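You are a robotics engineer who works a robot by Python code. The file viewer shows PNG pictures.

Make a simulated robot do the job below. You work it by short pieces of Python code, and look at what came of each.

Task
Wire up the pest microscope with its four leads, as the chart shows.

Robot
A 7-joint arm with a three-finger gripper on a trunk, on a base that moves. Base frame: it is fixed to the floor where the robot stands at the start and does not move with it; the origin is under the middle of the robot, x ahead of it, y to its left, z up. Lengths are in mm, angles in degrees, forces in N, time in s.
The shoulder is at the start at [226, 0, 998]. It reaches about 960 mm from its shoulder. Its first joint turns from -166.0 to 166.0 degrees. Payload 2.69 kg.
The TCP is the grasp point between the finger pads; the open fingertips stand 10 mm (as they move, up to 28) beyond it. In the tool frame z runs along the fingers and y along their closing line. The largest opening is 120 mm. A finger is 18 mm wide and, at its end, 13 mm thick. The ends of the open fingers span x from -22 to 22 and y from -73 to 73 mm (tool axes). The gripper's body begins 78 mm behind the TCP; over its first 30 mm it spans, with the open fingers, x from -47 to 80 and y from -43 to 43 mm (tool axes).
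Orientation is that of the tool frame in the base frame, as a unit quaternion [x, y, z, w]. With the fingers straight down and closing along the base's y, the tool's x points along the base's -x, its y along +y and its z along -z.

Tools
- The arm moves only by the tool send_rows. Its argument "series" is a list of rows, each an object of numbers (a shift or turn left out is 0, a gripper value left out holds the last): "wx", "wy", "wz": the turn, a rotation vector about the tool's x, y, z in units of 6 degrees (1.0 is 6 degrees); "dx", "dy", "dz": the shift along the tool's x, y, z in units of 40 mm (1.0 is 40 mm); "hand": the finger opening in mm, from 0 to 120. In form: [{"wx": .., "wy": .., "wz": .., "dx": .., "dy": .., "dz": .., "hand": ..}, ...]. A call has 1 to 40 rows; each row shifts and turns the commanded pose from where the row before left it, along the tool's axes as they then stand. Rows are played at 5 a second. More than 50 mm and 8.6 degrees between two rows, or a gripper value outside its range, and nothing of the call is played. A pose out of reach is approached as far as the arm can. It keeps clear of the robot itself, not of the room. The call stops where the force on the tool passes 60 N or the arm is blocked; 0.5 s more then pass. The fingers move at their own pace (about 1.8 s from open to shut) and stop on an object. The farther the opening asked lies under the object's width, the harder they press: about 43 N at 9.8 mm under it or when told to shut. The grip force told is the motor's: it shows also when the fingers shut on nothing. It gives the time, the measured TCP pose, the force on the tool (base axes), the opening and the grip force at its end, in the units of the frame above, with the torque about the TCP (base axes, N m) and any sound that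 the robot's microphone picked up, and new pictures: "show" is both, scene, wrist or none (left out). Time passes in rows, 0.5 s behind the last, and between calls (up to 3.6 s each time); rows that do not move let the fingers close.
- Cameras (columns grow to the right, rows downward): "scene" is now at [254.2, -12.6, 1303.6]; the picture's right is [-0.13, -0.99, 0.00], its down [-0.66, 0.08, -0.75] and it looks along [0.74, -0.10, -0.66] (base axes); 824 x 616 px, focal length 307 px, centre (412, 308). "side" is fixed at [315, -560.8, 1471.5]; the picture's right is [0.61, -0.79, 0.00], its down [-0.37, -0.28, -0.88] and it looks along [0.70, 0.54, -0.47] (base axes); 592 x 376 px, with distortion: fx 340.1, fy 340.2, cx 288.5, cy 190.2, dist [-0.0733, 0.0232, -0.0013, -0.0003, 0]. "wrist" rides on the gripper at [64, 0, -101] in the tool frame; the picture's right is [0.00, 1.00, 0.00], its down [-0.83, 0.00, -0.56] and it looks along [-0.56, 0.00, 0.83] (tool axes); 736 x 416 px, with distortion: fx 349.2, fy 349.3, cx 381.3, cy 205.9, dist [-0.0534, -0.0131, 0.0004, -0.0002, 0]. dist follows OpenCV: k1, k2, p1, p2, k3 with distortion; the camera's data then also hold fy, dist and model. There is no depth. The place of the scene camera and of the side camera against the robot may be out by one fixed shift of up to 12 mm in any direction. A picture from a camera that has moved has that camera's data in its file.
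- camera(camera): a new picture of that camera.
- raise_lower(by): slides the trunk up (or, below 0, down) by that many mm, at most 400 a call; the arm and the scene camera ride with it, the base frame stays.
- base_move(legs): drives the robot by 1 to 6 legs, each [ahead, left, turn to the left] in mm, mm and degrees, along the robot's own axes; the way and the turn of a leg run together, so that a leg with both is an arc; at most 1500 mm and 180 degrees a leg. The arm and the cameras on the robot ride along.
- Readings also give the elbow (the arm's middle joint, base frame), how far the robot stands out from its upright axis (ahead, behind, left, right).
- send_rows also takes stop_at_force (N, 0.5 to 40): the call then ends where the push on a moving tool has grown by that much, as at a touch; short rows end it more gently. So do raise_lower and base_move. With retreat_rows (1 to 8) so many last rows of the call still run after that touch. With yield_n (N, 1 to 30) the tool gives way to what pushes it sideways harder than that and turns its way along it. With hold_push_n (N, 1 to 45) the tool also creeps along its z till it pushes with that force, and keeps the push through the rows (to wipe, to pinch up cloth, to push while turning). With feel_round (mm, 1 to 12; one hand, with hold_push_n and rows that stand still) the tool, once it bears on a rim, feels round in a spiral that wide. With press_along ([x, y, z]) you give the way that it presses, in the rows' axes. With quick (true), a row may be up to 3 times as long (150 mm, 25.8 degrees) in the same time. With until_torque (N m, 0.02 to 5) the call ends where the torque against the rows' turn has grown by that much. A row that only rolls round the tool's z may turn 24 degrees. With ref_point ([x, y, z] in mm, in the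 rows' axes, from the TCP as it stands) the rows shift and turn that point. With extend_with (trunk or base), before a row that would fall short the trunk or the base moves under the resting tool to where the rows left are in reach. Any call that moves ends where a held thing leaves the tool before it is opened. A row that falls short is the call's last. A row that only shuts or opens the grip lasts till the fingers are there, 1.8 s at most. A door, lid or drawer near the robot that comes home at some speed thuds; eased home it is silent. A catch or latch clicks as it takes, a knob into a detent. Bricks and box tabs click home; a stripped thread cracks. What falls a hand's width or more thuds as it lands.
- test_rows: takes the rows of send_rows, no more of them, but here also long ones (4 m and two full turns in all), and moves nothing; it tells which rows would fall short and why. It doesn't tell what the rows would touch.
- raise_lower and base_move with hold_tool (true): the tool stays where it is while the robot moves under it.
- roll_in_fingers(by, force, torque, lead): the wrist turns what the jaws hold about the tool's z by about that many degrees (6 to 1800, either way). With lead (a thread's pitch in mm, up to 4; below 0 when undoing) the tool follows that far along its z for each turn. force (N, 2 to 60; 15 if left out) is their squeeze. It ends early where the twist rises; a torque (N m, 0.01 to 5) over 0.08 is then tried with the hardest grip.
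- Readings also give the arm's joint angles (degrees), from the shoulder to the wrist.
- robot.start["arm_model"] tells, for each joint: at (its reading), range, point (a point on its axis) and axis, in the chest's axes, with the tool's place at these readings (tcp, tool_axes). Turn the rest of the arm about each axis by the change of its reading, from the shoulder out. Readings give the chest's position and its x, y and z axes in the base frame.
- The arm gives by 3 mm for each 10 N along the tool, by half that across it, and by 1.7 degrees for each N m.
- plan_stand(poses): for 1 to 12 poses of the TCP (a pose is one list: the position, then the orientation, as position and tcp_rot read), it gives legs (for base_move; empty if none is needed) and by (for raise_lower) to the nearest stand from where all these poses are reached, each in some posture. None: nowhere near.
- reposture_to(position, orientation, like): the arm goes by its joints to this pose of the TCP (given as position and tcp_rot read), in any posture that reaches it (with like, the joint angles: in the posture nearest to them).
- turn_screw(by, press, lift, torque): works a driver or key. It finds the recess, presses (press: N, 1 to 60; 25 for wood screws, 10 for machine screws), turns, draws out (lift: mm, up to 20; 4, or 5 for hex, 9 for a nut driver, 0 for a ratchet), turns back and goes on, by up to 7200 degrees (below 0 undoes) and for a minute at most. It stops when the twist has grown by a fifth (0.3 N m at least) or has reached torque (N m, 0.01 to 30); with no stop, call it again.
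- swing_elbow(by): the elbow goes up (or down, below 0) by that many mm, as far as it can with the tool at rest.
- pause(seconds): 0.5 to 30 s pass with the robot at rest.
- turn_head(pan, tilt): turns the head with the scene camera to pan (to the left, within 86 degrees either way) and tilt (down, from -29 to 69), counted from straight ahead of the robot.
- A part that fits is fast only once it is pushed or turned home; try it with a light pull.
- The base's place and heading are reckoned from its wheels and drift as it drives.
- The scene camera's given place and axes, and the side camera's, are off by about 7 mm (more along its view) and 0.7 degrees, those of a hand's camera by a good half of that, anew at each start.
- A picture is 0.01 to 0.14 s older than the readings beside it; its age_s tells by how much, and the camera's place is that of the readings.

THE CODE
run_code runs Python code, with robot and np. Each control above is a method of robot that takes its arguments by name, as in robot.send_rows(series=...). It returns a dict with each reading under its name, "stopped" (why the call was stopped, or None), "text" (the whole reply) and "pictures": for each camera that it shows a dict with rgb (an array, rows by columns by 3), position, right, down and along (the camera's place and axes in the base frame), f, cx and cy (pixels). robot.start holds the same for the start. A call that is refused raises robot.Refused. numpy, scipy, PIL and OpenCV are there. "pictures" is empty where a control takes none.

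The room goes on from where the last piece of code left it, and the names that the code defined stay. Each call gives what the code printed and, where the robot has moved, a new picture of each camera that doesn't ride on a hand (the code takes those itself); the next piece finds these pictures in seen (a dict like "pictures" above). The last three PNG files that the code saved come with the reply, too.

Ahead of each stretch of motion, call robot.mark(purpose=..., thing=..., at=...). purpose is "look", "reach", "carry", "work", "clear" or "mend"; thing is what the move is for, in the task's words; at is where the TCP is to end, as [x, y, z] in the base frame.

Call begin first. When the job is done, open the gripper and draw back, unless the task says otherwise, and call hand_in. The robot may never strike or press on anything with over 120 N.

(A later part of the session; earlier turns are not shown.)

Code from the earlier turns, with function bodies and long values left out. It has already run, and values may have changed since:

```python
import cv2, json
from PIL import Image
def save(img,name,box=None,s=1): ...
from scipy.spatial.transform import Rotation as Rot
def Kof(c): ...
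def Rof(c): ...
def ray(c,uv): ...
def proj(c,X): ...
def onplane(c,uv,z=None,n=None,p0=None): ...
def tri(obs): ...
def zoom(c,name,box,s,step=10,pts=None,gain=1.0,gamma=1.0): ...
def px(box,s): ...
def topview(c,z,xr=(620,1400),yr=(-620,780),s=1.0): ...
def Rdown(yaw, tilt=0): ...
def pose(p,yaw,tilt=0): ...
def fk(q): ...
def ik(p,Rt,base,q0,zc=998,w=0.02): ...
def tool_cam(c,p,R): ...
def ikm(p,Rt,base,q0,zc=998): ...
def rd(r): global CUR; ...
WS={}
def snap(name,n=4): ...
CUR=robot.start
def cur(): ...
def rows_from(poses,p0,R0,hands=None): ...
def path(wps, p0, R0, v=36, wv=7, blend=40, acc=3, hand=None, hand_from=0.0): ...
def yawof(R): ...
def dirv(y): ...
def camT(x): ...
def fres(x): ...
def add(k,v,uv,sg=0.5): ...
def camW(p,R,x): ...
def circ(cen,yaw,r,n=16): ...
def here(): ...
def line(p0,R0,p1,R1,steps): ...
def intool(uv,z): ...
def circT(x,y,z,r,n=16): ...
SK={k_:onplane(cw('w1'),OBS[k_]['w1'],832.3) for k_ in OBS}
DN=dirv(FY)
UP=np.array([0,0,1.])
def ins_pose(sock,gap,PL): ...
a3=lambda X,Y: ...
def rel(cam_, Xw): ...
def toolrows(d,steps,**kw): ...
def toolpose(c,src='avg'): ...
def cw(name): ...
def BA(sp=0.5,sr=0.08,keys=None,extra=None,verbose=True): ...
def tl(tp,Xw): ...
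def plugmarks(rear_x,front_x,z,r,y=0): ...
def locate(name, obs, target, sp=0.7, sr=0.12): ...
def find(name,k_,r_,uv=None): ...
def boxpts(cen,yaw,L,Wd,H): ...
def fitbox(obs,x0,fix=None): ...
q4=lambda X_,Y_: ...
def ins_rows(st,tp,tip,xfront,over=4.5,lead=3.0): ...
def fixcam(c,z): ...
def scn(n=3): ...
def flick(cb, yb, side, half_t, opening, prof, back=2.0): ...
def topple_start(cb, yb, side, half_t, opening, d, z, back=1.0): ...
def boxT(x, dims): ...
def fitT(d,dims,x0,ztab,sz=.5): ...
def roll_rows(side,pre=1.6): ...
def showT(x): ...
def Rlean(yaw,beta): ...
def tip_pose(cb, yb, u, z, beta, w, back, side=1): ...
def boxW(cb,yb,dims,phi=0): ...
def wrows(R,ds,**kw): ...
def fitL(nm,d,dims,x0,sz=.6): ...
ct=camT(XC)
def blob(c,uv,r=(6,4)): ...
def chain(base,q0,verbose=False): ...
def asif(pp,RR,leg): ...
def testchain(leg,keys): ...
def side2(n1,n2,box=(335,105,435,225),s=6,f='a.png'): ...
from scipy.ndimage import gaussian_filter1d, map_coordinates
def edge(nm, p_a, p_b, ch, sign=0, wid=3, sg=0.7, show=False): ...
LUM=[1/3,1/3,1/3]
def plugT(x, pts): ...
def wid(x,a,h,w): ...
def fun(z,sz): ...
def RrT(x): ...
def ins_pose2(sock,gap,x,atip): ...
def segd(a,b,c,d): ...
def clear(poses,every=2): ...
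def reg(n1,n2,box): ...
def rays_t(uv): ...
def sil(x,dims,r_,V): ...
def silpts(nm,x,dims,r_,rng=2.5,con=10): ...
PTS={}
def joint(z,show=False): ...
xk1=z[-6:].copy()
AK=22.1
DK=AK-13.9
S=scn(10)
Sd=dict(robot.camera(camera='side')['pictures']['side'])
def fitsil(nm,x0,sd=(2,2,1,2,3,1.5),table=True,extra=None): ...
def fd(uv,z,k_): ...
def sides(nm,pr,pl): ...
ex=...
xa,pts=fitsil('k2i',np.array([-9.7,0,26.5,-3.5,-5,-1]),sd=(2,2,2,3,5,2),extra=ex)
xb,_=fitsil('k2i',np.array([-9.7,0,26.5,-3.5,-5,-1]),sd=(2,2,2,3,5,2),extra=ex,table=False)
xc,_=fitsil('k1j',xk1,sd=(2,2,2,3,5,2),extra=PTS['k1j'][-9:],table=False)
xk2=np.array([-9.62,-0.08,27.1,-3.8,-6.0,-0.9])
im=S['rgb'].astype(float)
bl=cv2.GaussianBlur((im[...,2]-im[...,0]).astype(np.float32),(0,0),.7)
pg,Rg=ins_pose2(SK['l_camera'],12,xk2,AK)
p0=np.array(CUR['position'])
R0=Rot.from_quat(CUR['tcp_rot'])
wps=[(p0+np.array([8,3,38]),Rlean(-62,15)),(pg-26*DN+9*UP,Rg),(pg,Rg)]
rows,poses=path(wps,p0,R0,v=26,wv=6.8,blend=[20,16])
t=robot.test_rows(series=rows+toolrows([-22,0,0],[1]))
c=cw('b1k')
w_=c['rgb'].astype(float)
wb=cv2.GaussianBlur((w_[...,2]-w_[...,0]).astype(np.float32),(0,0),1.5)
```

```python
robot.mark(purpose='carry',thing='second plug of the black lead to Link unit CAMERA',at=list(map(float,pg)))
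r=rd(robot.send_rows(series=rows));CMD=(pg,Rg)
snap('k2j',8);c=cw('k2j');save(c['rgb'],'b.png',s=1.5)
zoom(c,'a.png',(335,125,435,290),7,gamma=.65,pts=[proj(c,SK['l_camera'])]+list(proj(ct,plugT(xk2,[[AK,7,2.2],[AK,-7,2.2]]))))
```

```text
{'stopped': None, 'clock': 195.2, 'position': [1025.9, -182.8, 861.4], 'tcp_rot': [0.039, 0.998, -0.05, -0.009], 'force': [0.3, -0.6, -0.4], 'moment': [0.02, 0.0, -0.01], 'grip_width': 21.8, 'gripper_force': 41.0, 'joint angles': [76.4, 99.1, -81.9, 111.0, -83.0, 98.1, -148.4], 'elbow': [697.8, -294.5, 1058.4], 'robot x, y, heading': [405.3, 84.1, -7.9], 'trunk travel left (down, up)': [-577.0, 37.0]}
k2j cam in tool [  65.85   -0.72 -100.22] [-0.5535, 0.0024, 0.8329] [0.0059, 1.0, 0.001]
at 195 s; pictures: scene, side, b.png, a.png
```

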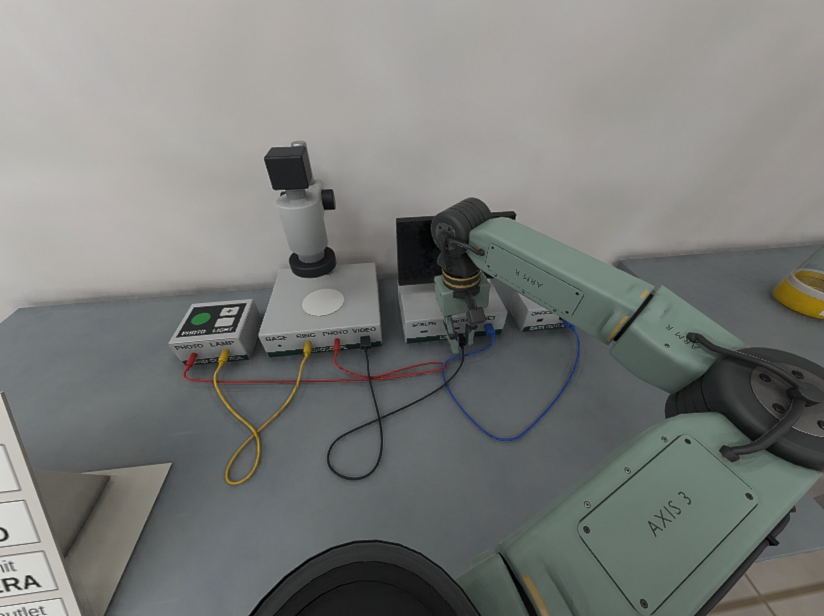

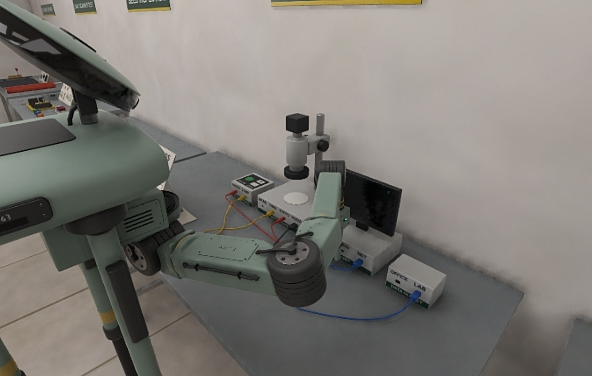

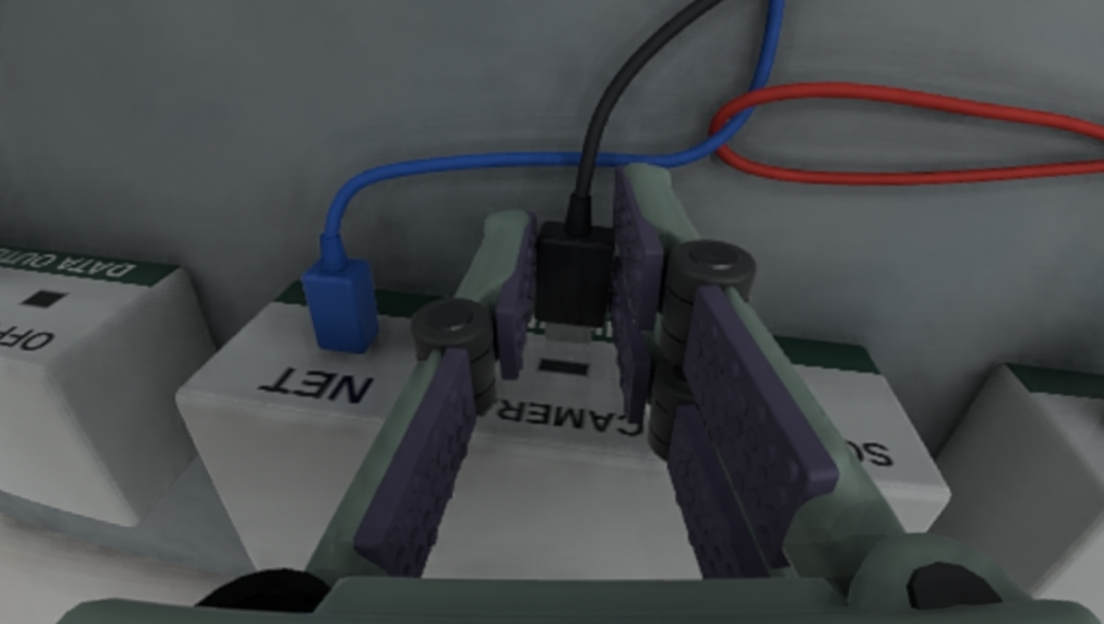

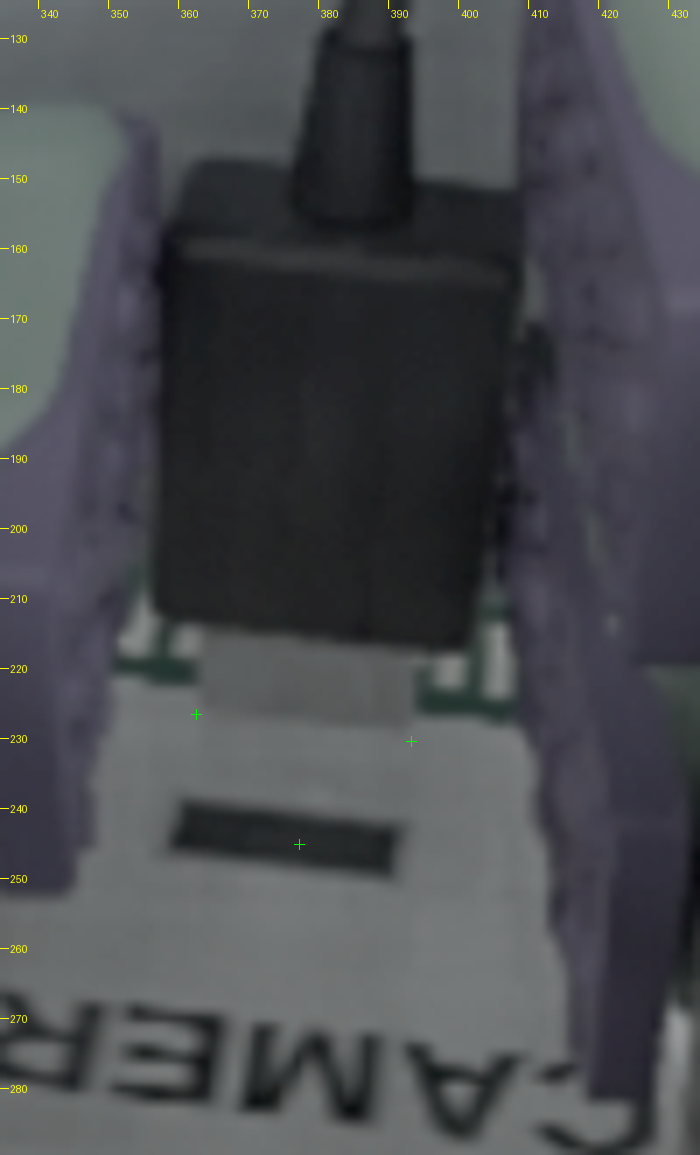

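```python
obs={'l_camera':(blob(WS['k2j'],(375.3,244.3),(22,9)),0.6),'o_office':(find('k2j','o_office',(19,10)),0.6)}
print(obs['l_camera'],proj(c,SK['l_camera']))
st,tp=locate('k2j',obs,'l_camera')
tipT=plugT(xk2,[[AK,0.1,0]])[0]
n=tp[1].inv().apply(DN);gap=(st-tipT)@n;off=st-tipT-gap*n;print('gap',gap,'off tool',off,'world',tp[1].apply(off),tp[0]-CMD[0],np.degrees((CMD[1].inv()*tp[1]).as_rotvec()))
if np.linalg.norm(off)<4:
    robot.mark(purpose='carry',thing='second plug of the black lead into Link unit CAMERA',at=list(map(float,tp[0]+tp[1].apply(off)+(gap+DK)*DN)))
    r=rd(robot.send_rows(series=toolrows((gap-3)*n+0.85*off,[1.3,1])))
    snap('k2k',8);c=cw('k2k')
    zoom(c,'a.png',(345,200,420,270),12,gamma=.7,pts=[proj(c,SK['l_camera'])])
    obs={'o_office':(find('k2k','o_office',(19,10)),0.6)}
```

```text
o_office [ 30.4 199.7] [ 28.76 198.86]
(array([375.14, 244.3 ]), 0.6) [377.27 245.18]
dpose [ 0.46  0.59 -0.02  0.02 -0.01  0.03] dsock [-0.34 -0.14] cost 1.7
gap 11.131656431384991 off tool [ 0.05 -0.84  0.08] world [-0.12 -0.83  0.01] [ 0.72  0.23 -0.22] [-0.12 -0.4   0.04]
{'stopped': None, 'clock': 195.9, 'position': [1035.7, -184.8, 861.6], 'tcp_rot': [0.039, 0.998, -0.05, -0.01], 'force': [-0.3, 1.1, -0.2], 'moment': [0.04, 0.02, 0.01], 'grip_width': 21.8, 'gripper_force': 40.3, 'joint angles': [75.2, 99.2, -82.1, 109.3, -83.2, 98.1, -148.9], 'elbow': [706.8, -293.1, 1060.2], 'robot x, y, heading': [405.3, 84.1, -7.9], 'trunk travel left (down, up)': [-577.0, 37.0]}
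k2k cam in tool [  67.65    1.6  -100.8 ] [-0.555, 0.003, 0.8319] [0.0042, 1.0, -0.001]
o_office [ 23.4 185.3] [ 22.79 185.24]
at 196 s; pictures: scene, side, a.png
```

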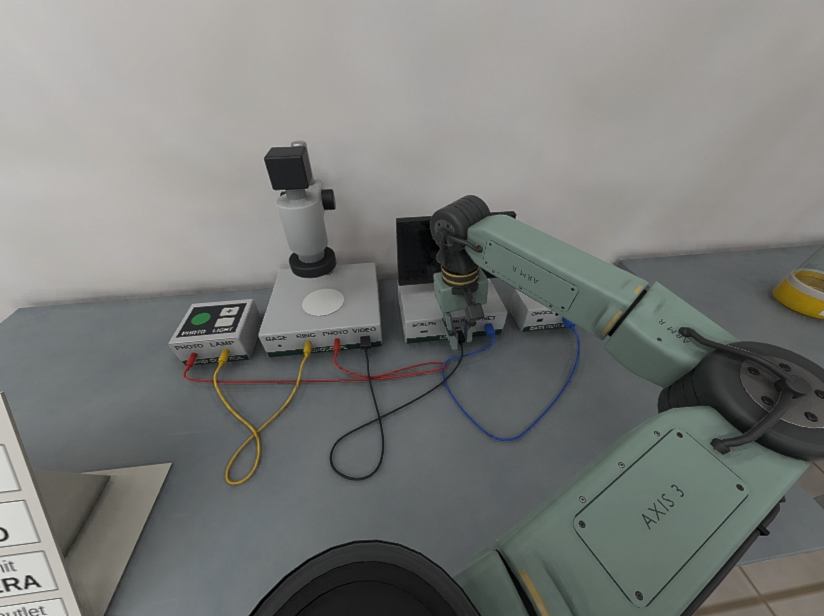

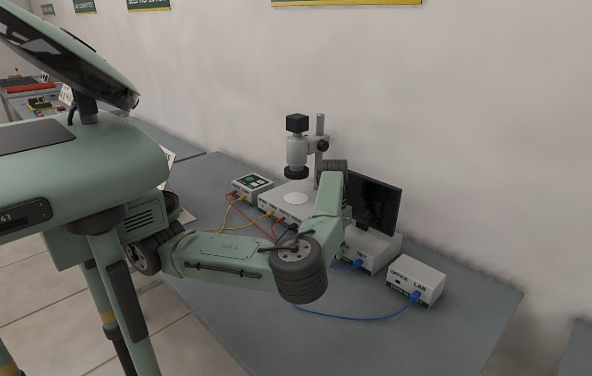

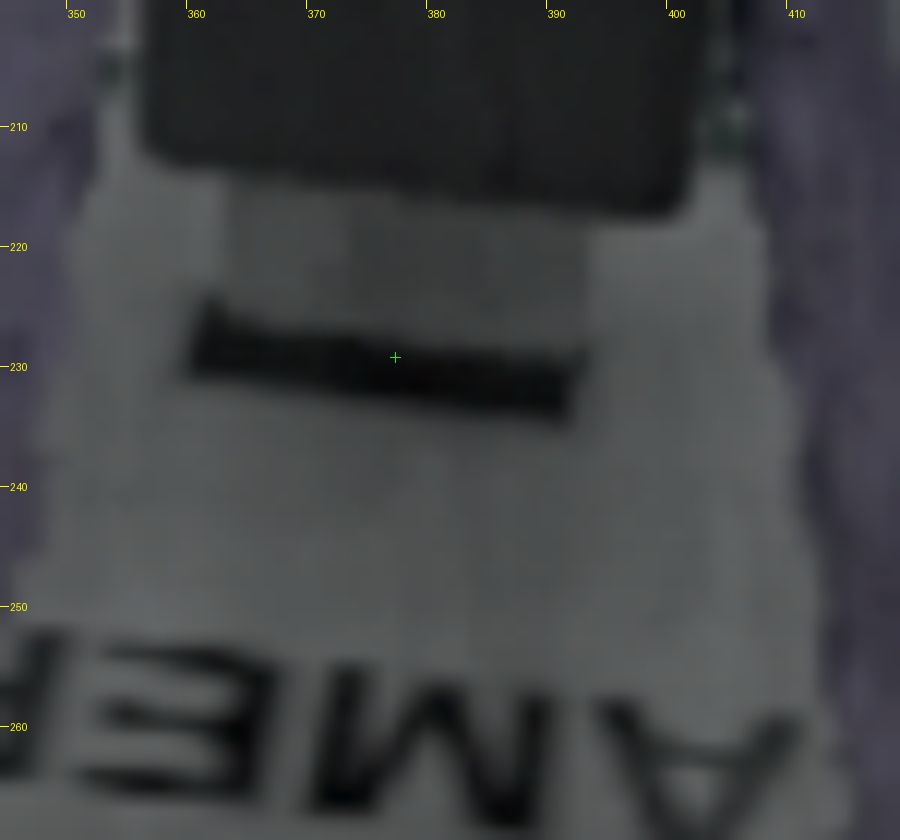

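```python
obs['l_camera']=(np.array([376.8,229.2]),0.6)
st,tp=locate('k2k',obs,'l_camera')
n=tp[1].inv().apply(DN);gap=(st-tipT)@n;off=st-tipT-gap*n;print(gap,off)
rest=gap+DK+4.7;k_=int(np.ceil((rest-9)/2.5));steps=[(rest-9)/k_]*k_+[2,1.5,1.5,1,1]
if np.linalg.norm(off)<1.5:
    rows=toolrows(1.6*n+0.7*off,[1])+toolrows((rest-1.6)*n,steps)
    robot.mark(purpose='work',thing='second plug of the black lead into Link unit CAMERA (push home)',at=list(map(float,tp[0]+(gap+DK)*DN)))
    r=rd(robot.send_rows(series=rows,stop_at_force=17))
    snap('k2l',6);side2('k2l','k1m',box=(335,125,435,290),s=6);print(tp[0]+(gap+DK)*DN)
```

```text
dpose [ 0.09  0.19 -0.07  0.02 -0.    0.  ] dsock [-0.05 -0.09] cost 0.2
2.371301203255284 [ 0.04 -0.67  0.41]
{'stopped': None, 'clock': 198.0, 'position': [1044.0, -186.4, 861.6], 'tcp_rot': [0.039, 0.998, -0.05, -0.016], 'force': [-15.7, 4.1, 3.5], 'moment': [0.09, 0.3, -0.06], 'grip_width': 21.8, 'gripper_force': 39.9, 'joint angles': [73.2, 99.2, -82.8, 106.4, -83.2, 98.5, -150.0], 'elbow': [716.2, -288.8, 1062.3], 'robot x, y, heading': [405.2, 84.2, -7.9], 'trunk travel left (down, up)': [-577.0, 37.0]}
   > heard: snap
k2l cam in tool [  64.62    0.78 -101.43] [-0.556, 0.005, 0.8313] [0.0065, 1.0, -0.0017]
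[1045.09 -185.26  861.34]
at 198 s; pictures: scene, side, a.png
```

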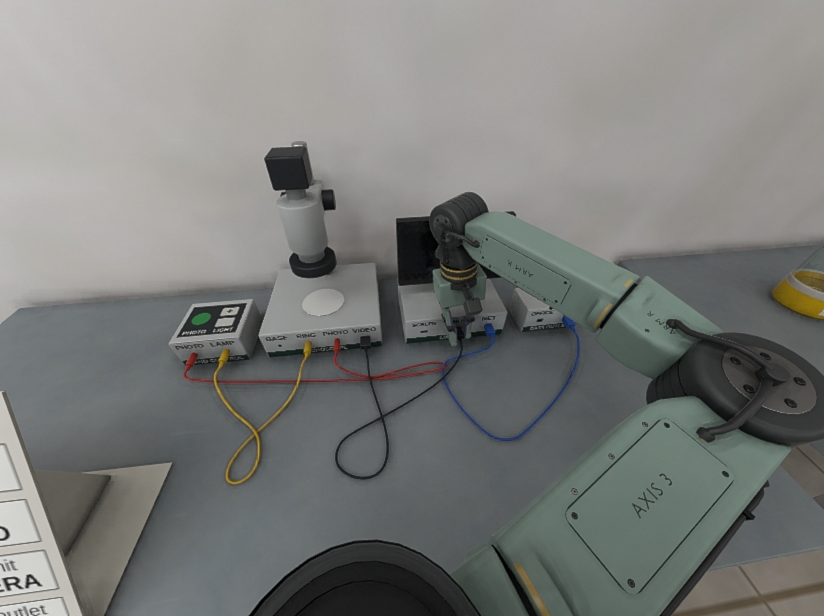

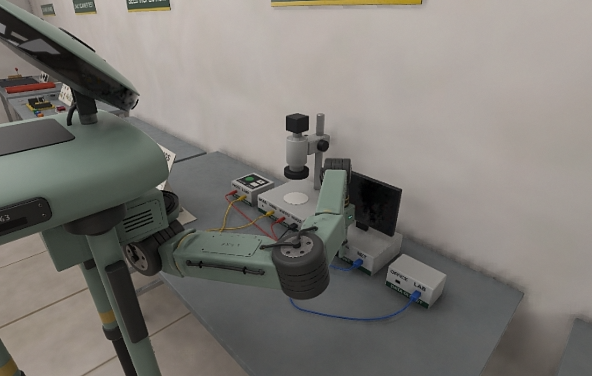

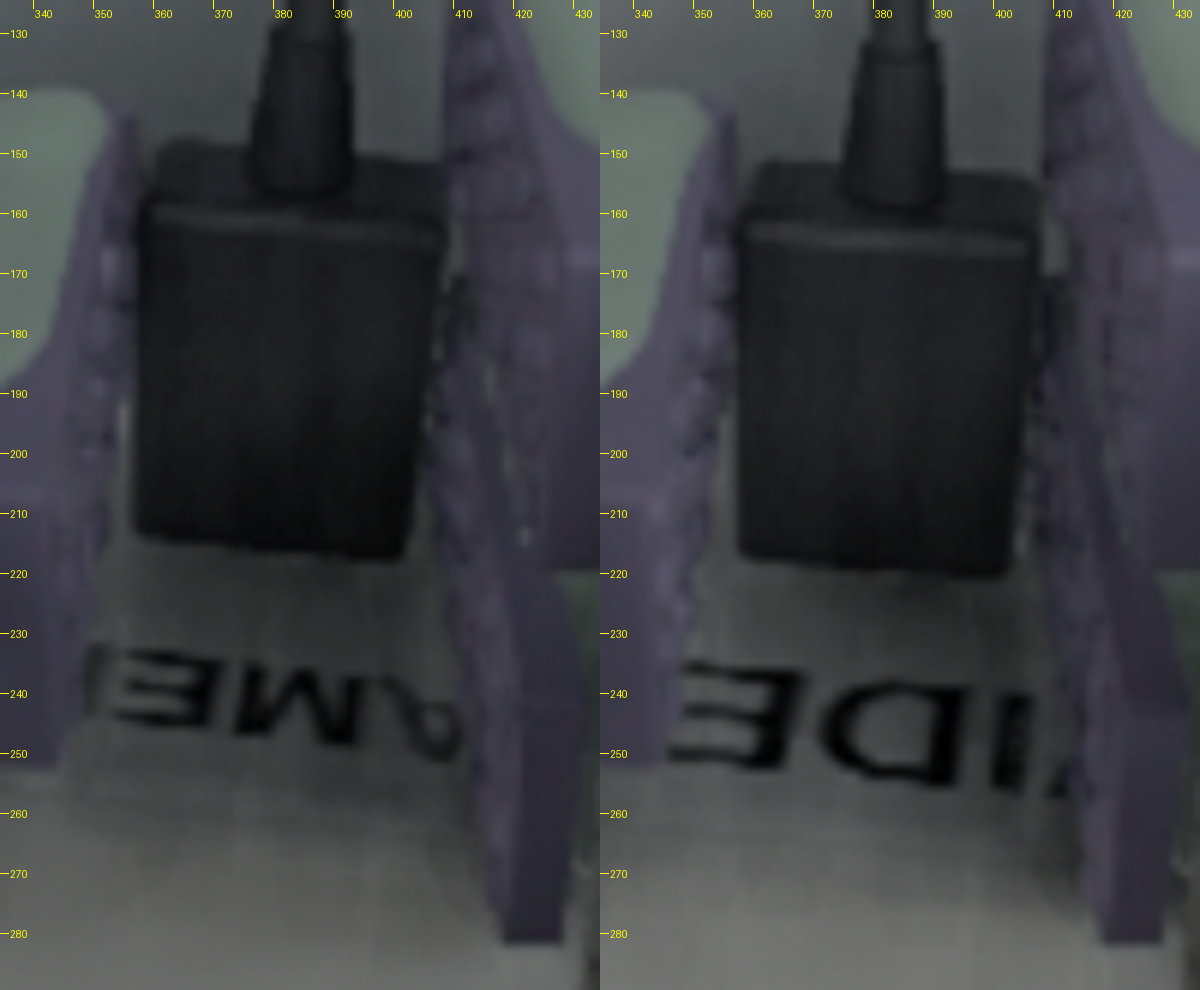

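```python
robot.mark(purpose='work',thing='black lead plug in Link unit CAMERA (light pull check)',at=list(map(float,np.array(CUR['position'])-1*DN)))
r=rd(robot.send_rows(series=toolrows(-6.3*n,[2,2,1.5])+[{},{}]))
snap('k2m',6);side2('k2m','k2l',box=(335,125,435,290),s=5)
```

```text
{'stopped': None, 'clock': 199.1, 'position': [1043.6, -186.5, 861.1], 'tcp_rot': [0.038, 0.998, -0.049, -0.008], 'force': [3.9, 1.5, 0.1], 'moment': [0.08, -0.11, -0.02], 'grip_width': 21.8, 'gripper_force': 39.6, 'joint angles': [74.0, 99.1, -82.5, 107.5, -83.6, 97.8, -149.6], 'elbow': [711.6, -289.2, 1060.9], 'robot x, y, heading': [405.4, 84.1, -7.9], 'trunk travel left (down, up)': [-577.0, 37.0]}
   > mean force: [2.95, 0.55, -0.73]
k2m cam in tool [  65.3     0.21 -100.72] [-0.5557, 0.0017, 0.8314] [0.0044, 1.0, 0.0008]
at 199 s; pictures: scene, side, a.png
```

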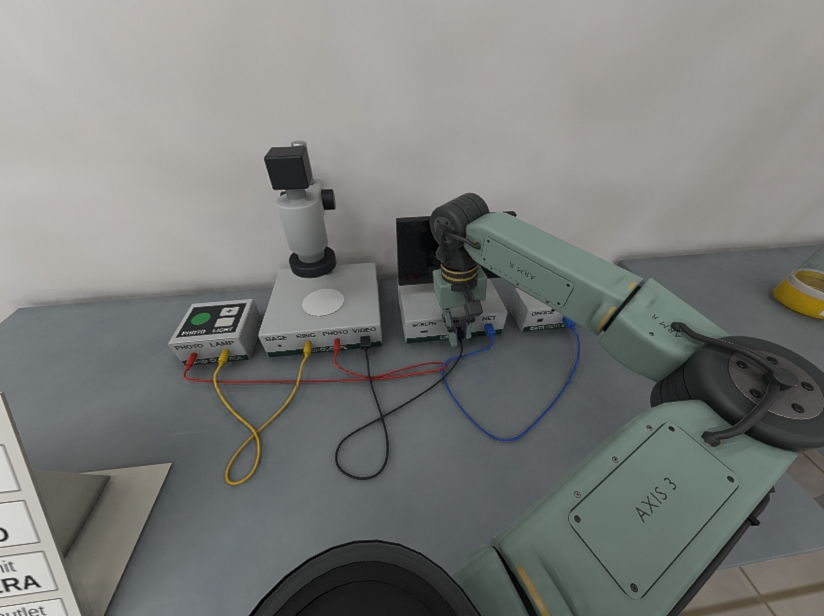

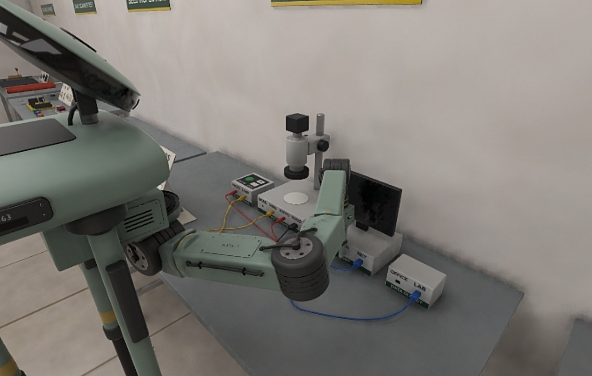

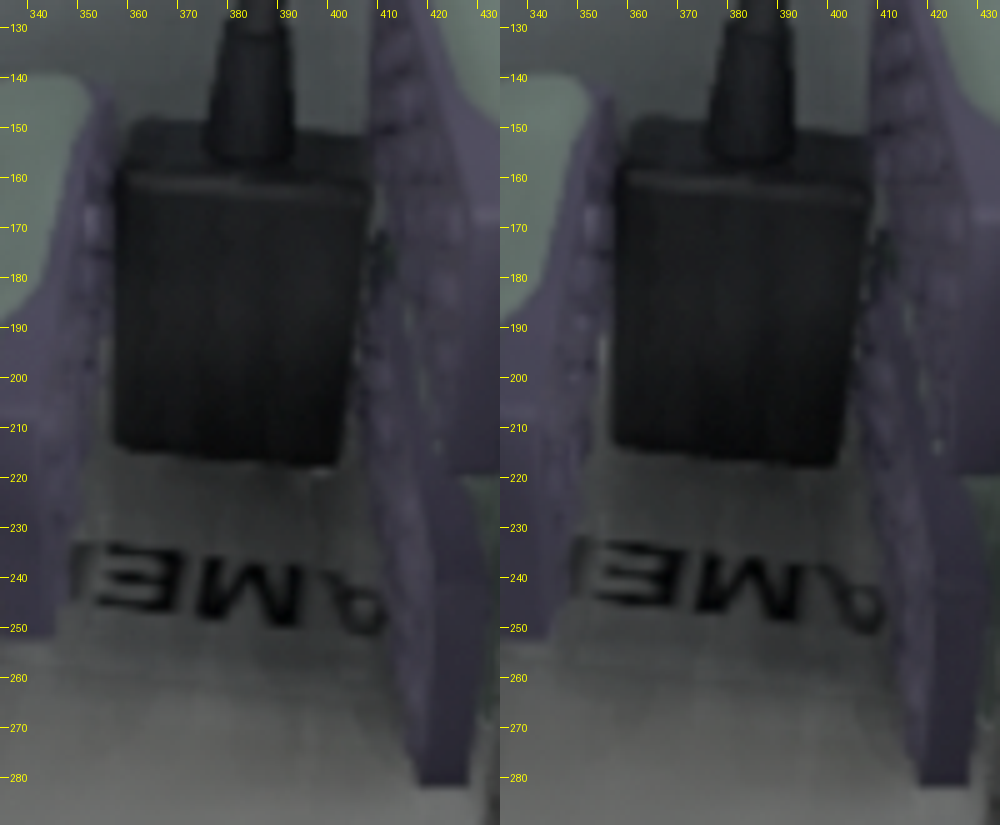

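```python
p0=np.array(CUR['position']);R0=Rot.from_quat(CUR['tcp_rot'])
gE=np.array([940,-185,975.]);RE=Rdown(-10)
rows,poses=path([(p0+R0.apply([4,0,-42]),R0),(gE,RE)],p0,R0,v=34,wv=6,blend=20,acc=3,hand=60,hand_from=0.45)
print(robot.test_rows(series=rows)['text'])
robot.mark(purpose='clear',thing='black lead plug in Link unit CAMERA',at=list(map(float,gE)))
r=rd(robot.send_rows(series=[dict(hand=31)]+rows))
snap('end',6);save(WS['end']['rgb'],'a.png',s=1.8)
SE=scn(8);zoom(SE,'b.png',(150,280,610,500),3.2,step=50,gamma=.85)
Sd['rgb']=np.mean([robot.camera(camera='side')['pictures']['side']['rgb'].astype(np.float32) for i in range(6)],0).round().astype(np.uint8)
zoom(Sd,'c.png',(190,100,470,340),4,step=50,gamma=.85)
```

```text
every row is in reach
{'stopped': None, 'clock': 201.6, 'position': [939.6, -185.2, 974.5], 'tcp_rot': [0.085, 0.996, -0.005, -0.001], 'force': [-1.4, -0.3, 0.1], 'moment': [0.0, -0.01, 0.01], 'grip_width': 60.2, 'gripper_force': 0.0, 'joint angles': [90.9, 106.8, -66.7, 115.1, -64.7, 103.1, -147.8], 'elbow': [608.3, -286.0, 1114.0], 'robot x, y, heading': [405.3, 84.2, -7.9], 'trunk travel left (down, up)': [-577.0, 37.0]}
end cam in tool [  64.54    0.68 -101.44] [-0.5557, 0.0041, 0.8314] [0.0057, 0.9999, -0.0011]
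at 202 s; pictures: scene, side, a.png, b.png, c.png
```

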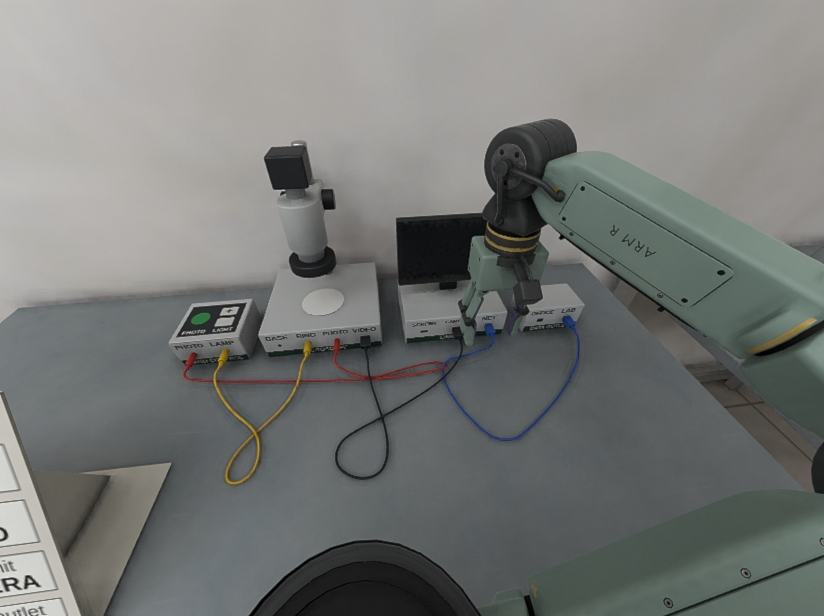

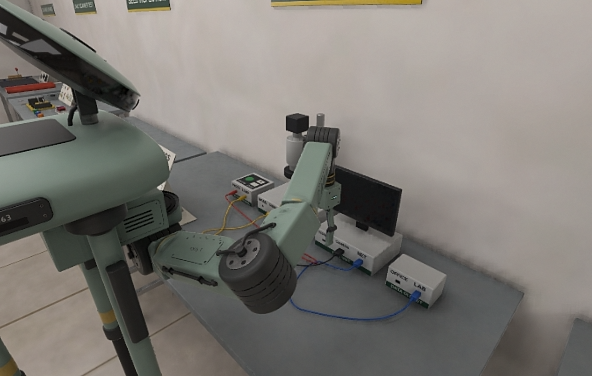

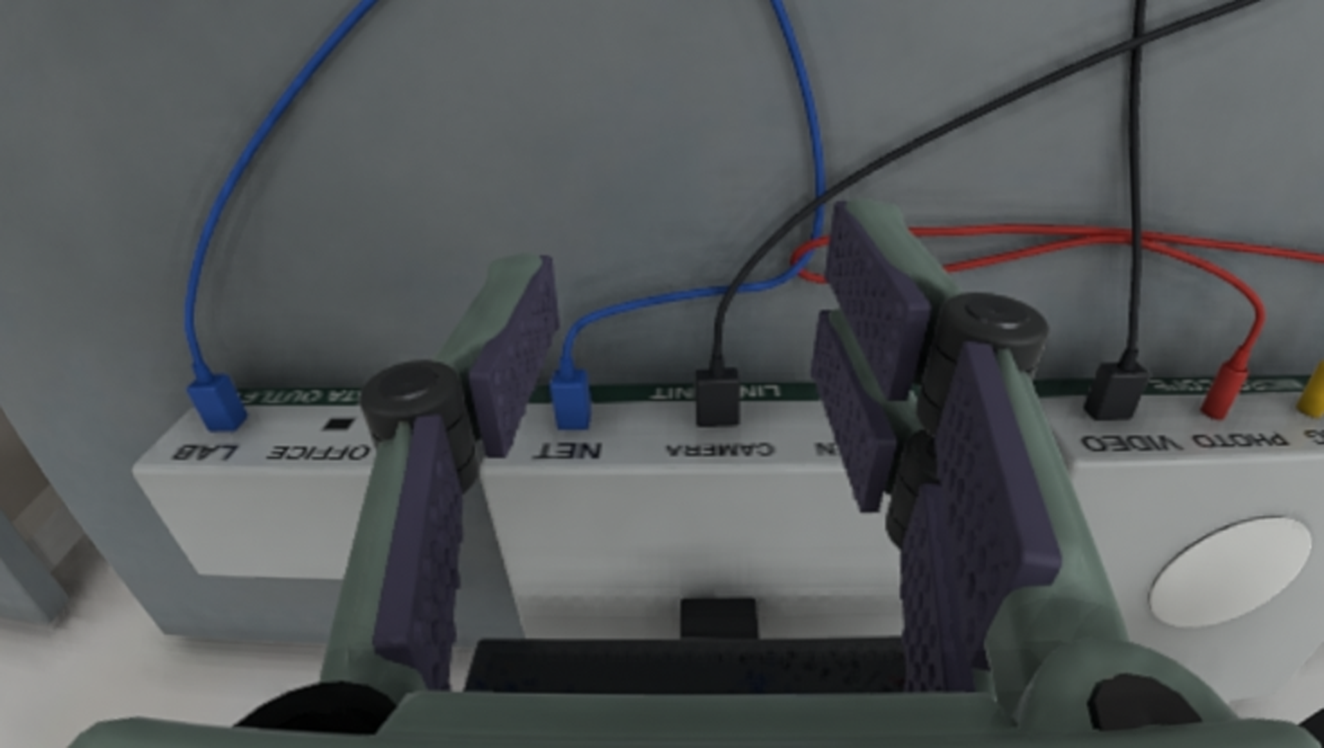

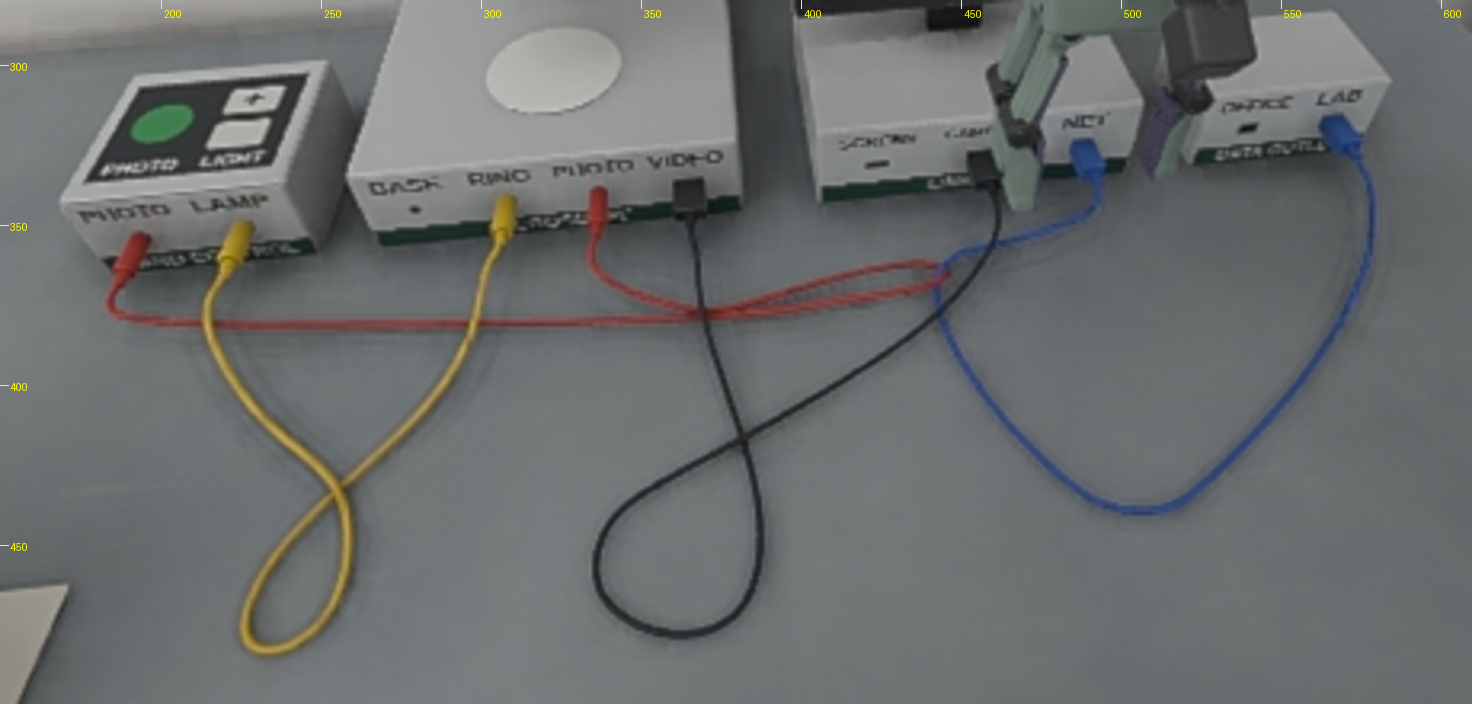

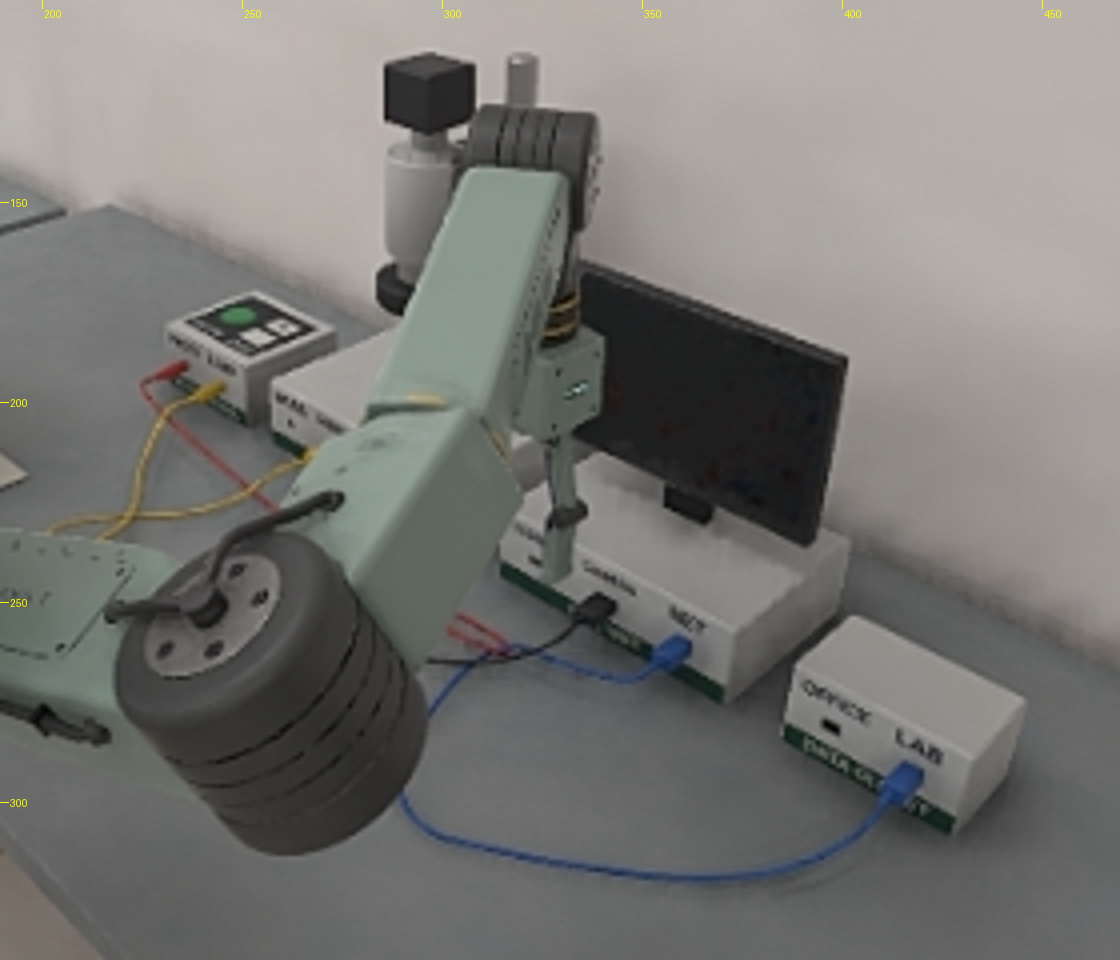

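```python
P0=robot.start['pictures']['scene']
pts=proj(P0,np.array([[902,355,1065.],[960,790,1065.],[780,340,800.],[850,800,800.]]));print(pts)
x0,y0=np.clip(pts.min(0)-25,0,None);x1,y1=pts.max(0)+25
zoom(P0,'a.png',(x0,y0,x1,y1),4,step=200)
for k_,w_ in (('m_base',(4,3)),('l_screen',(6,3)),('o_office',(5,3))):
    print(k_,np.round(onplane(SE,blob(SE,proj(SE,SK[k_]),w_),834)-SK[k_],1))
D0_=robot.start['pictures']['side']
a=zoom(D0_,None,(150,100,470,340),2.2,step=400);b=zoom(Sd,None,(150,100,470,340),2.2,step=400)
im=Image.new('RGB',(2*a.width,a.height));im.paste(a,(0,0));im.paste(b,(a.width,0));im.save('b.png')
```

```text
[[184.84 197.83]
 [-36.94 197.4 ]
 [226.88 334.86]
 [ 24.78 331.38]]
m_base [-0.  -0.2 -0. ]
l_screen [-0.4 -0.7 -0. ]
o_office [-1.  -1.1 -0. ]
at 202 s; pictures: a.png, b.png
```

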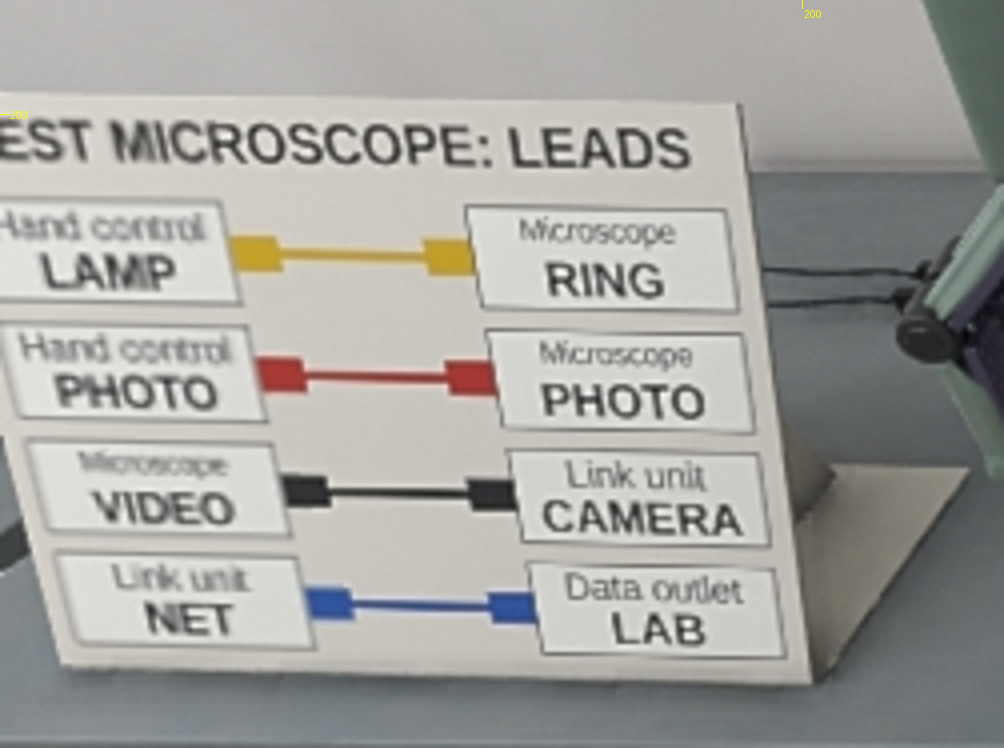

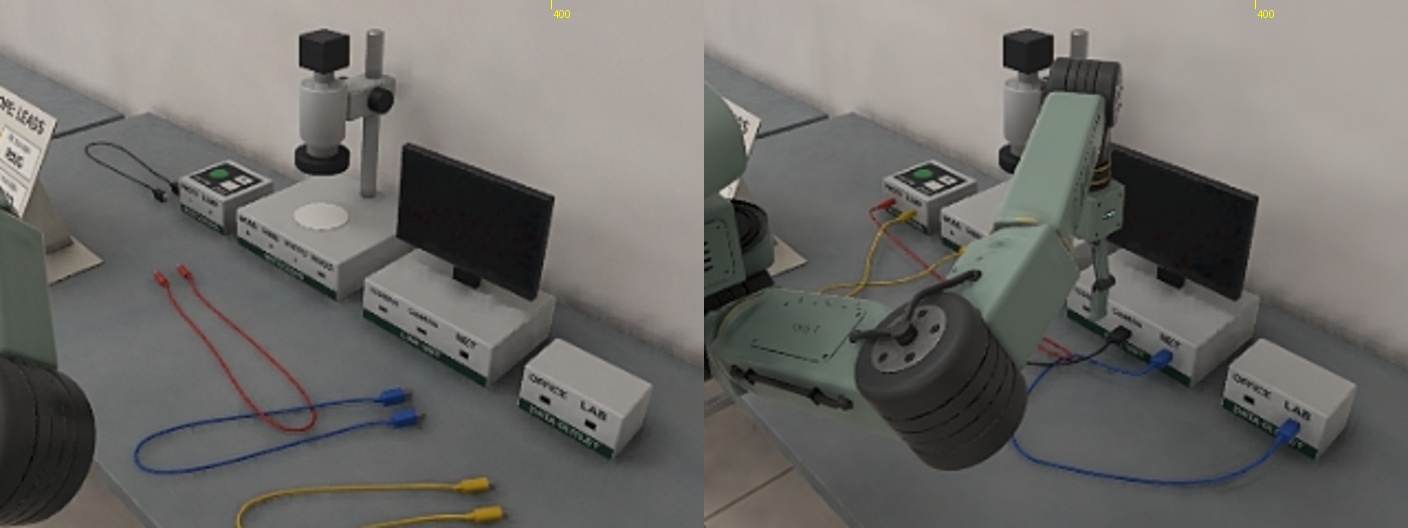

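Request:
hand_in()

```text
Handed in.
```

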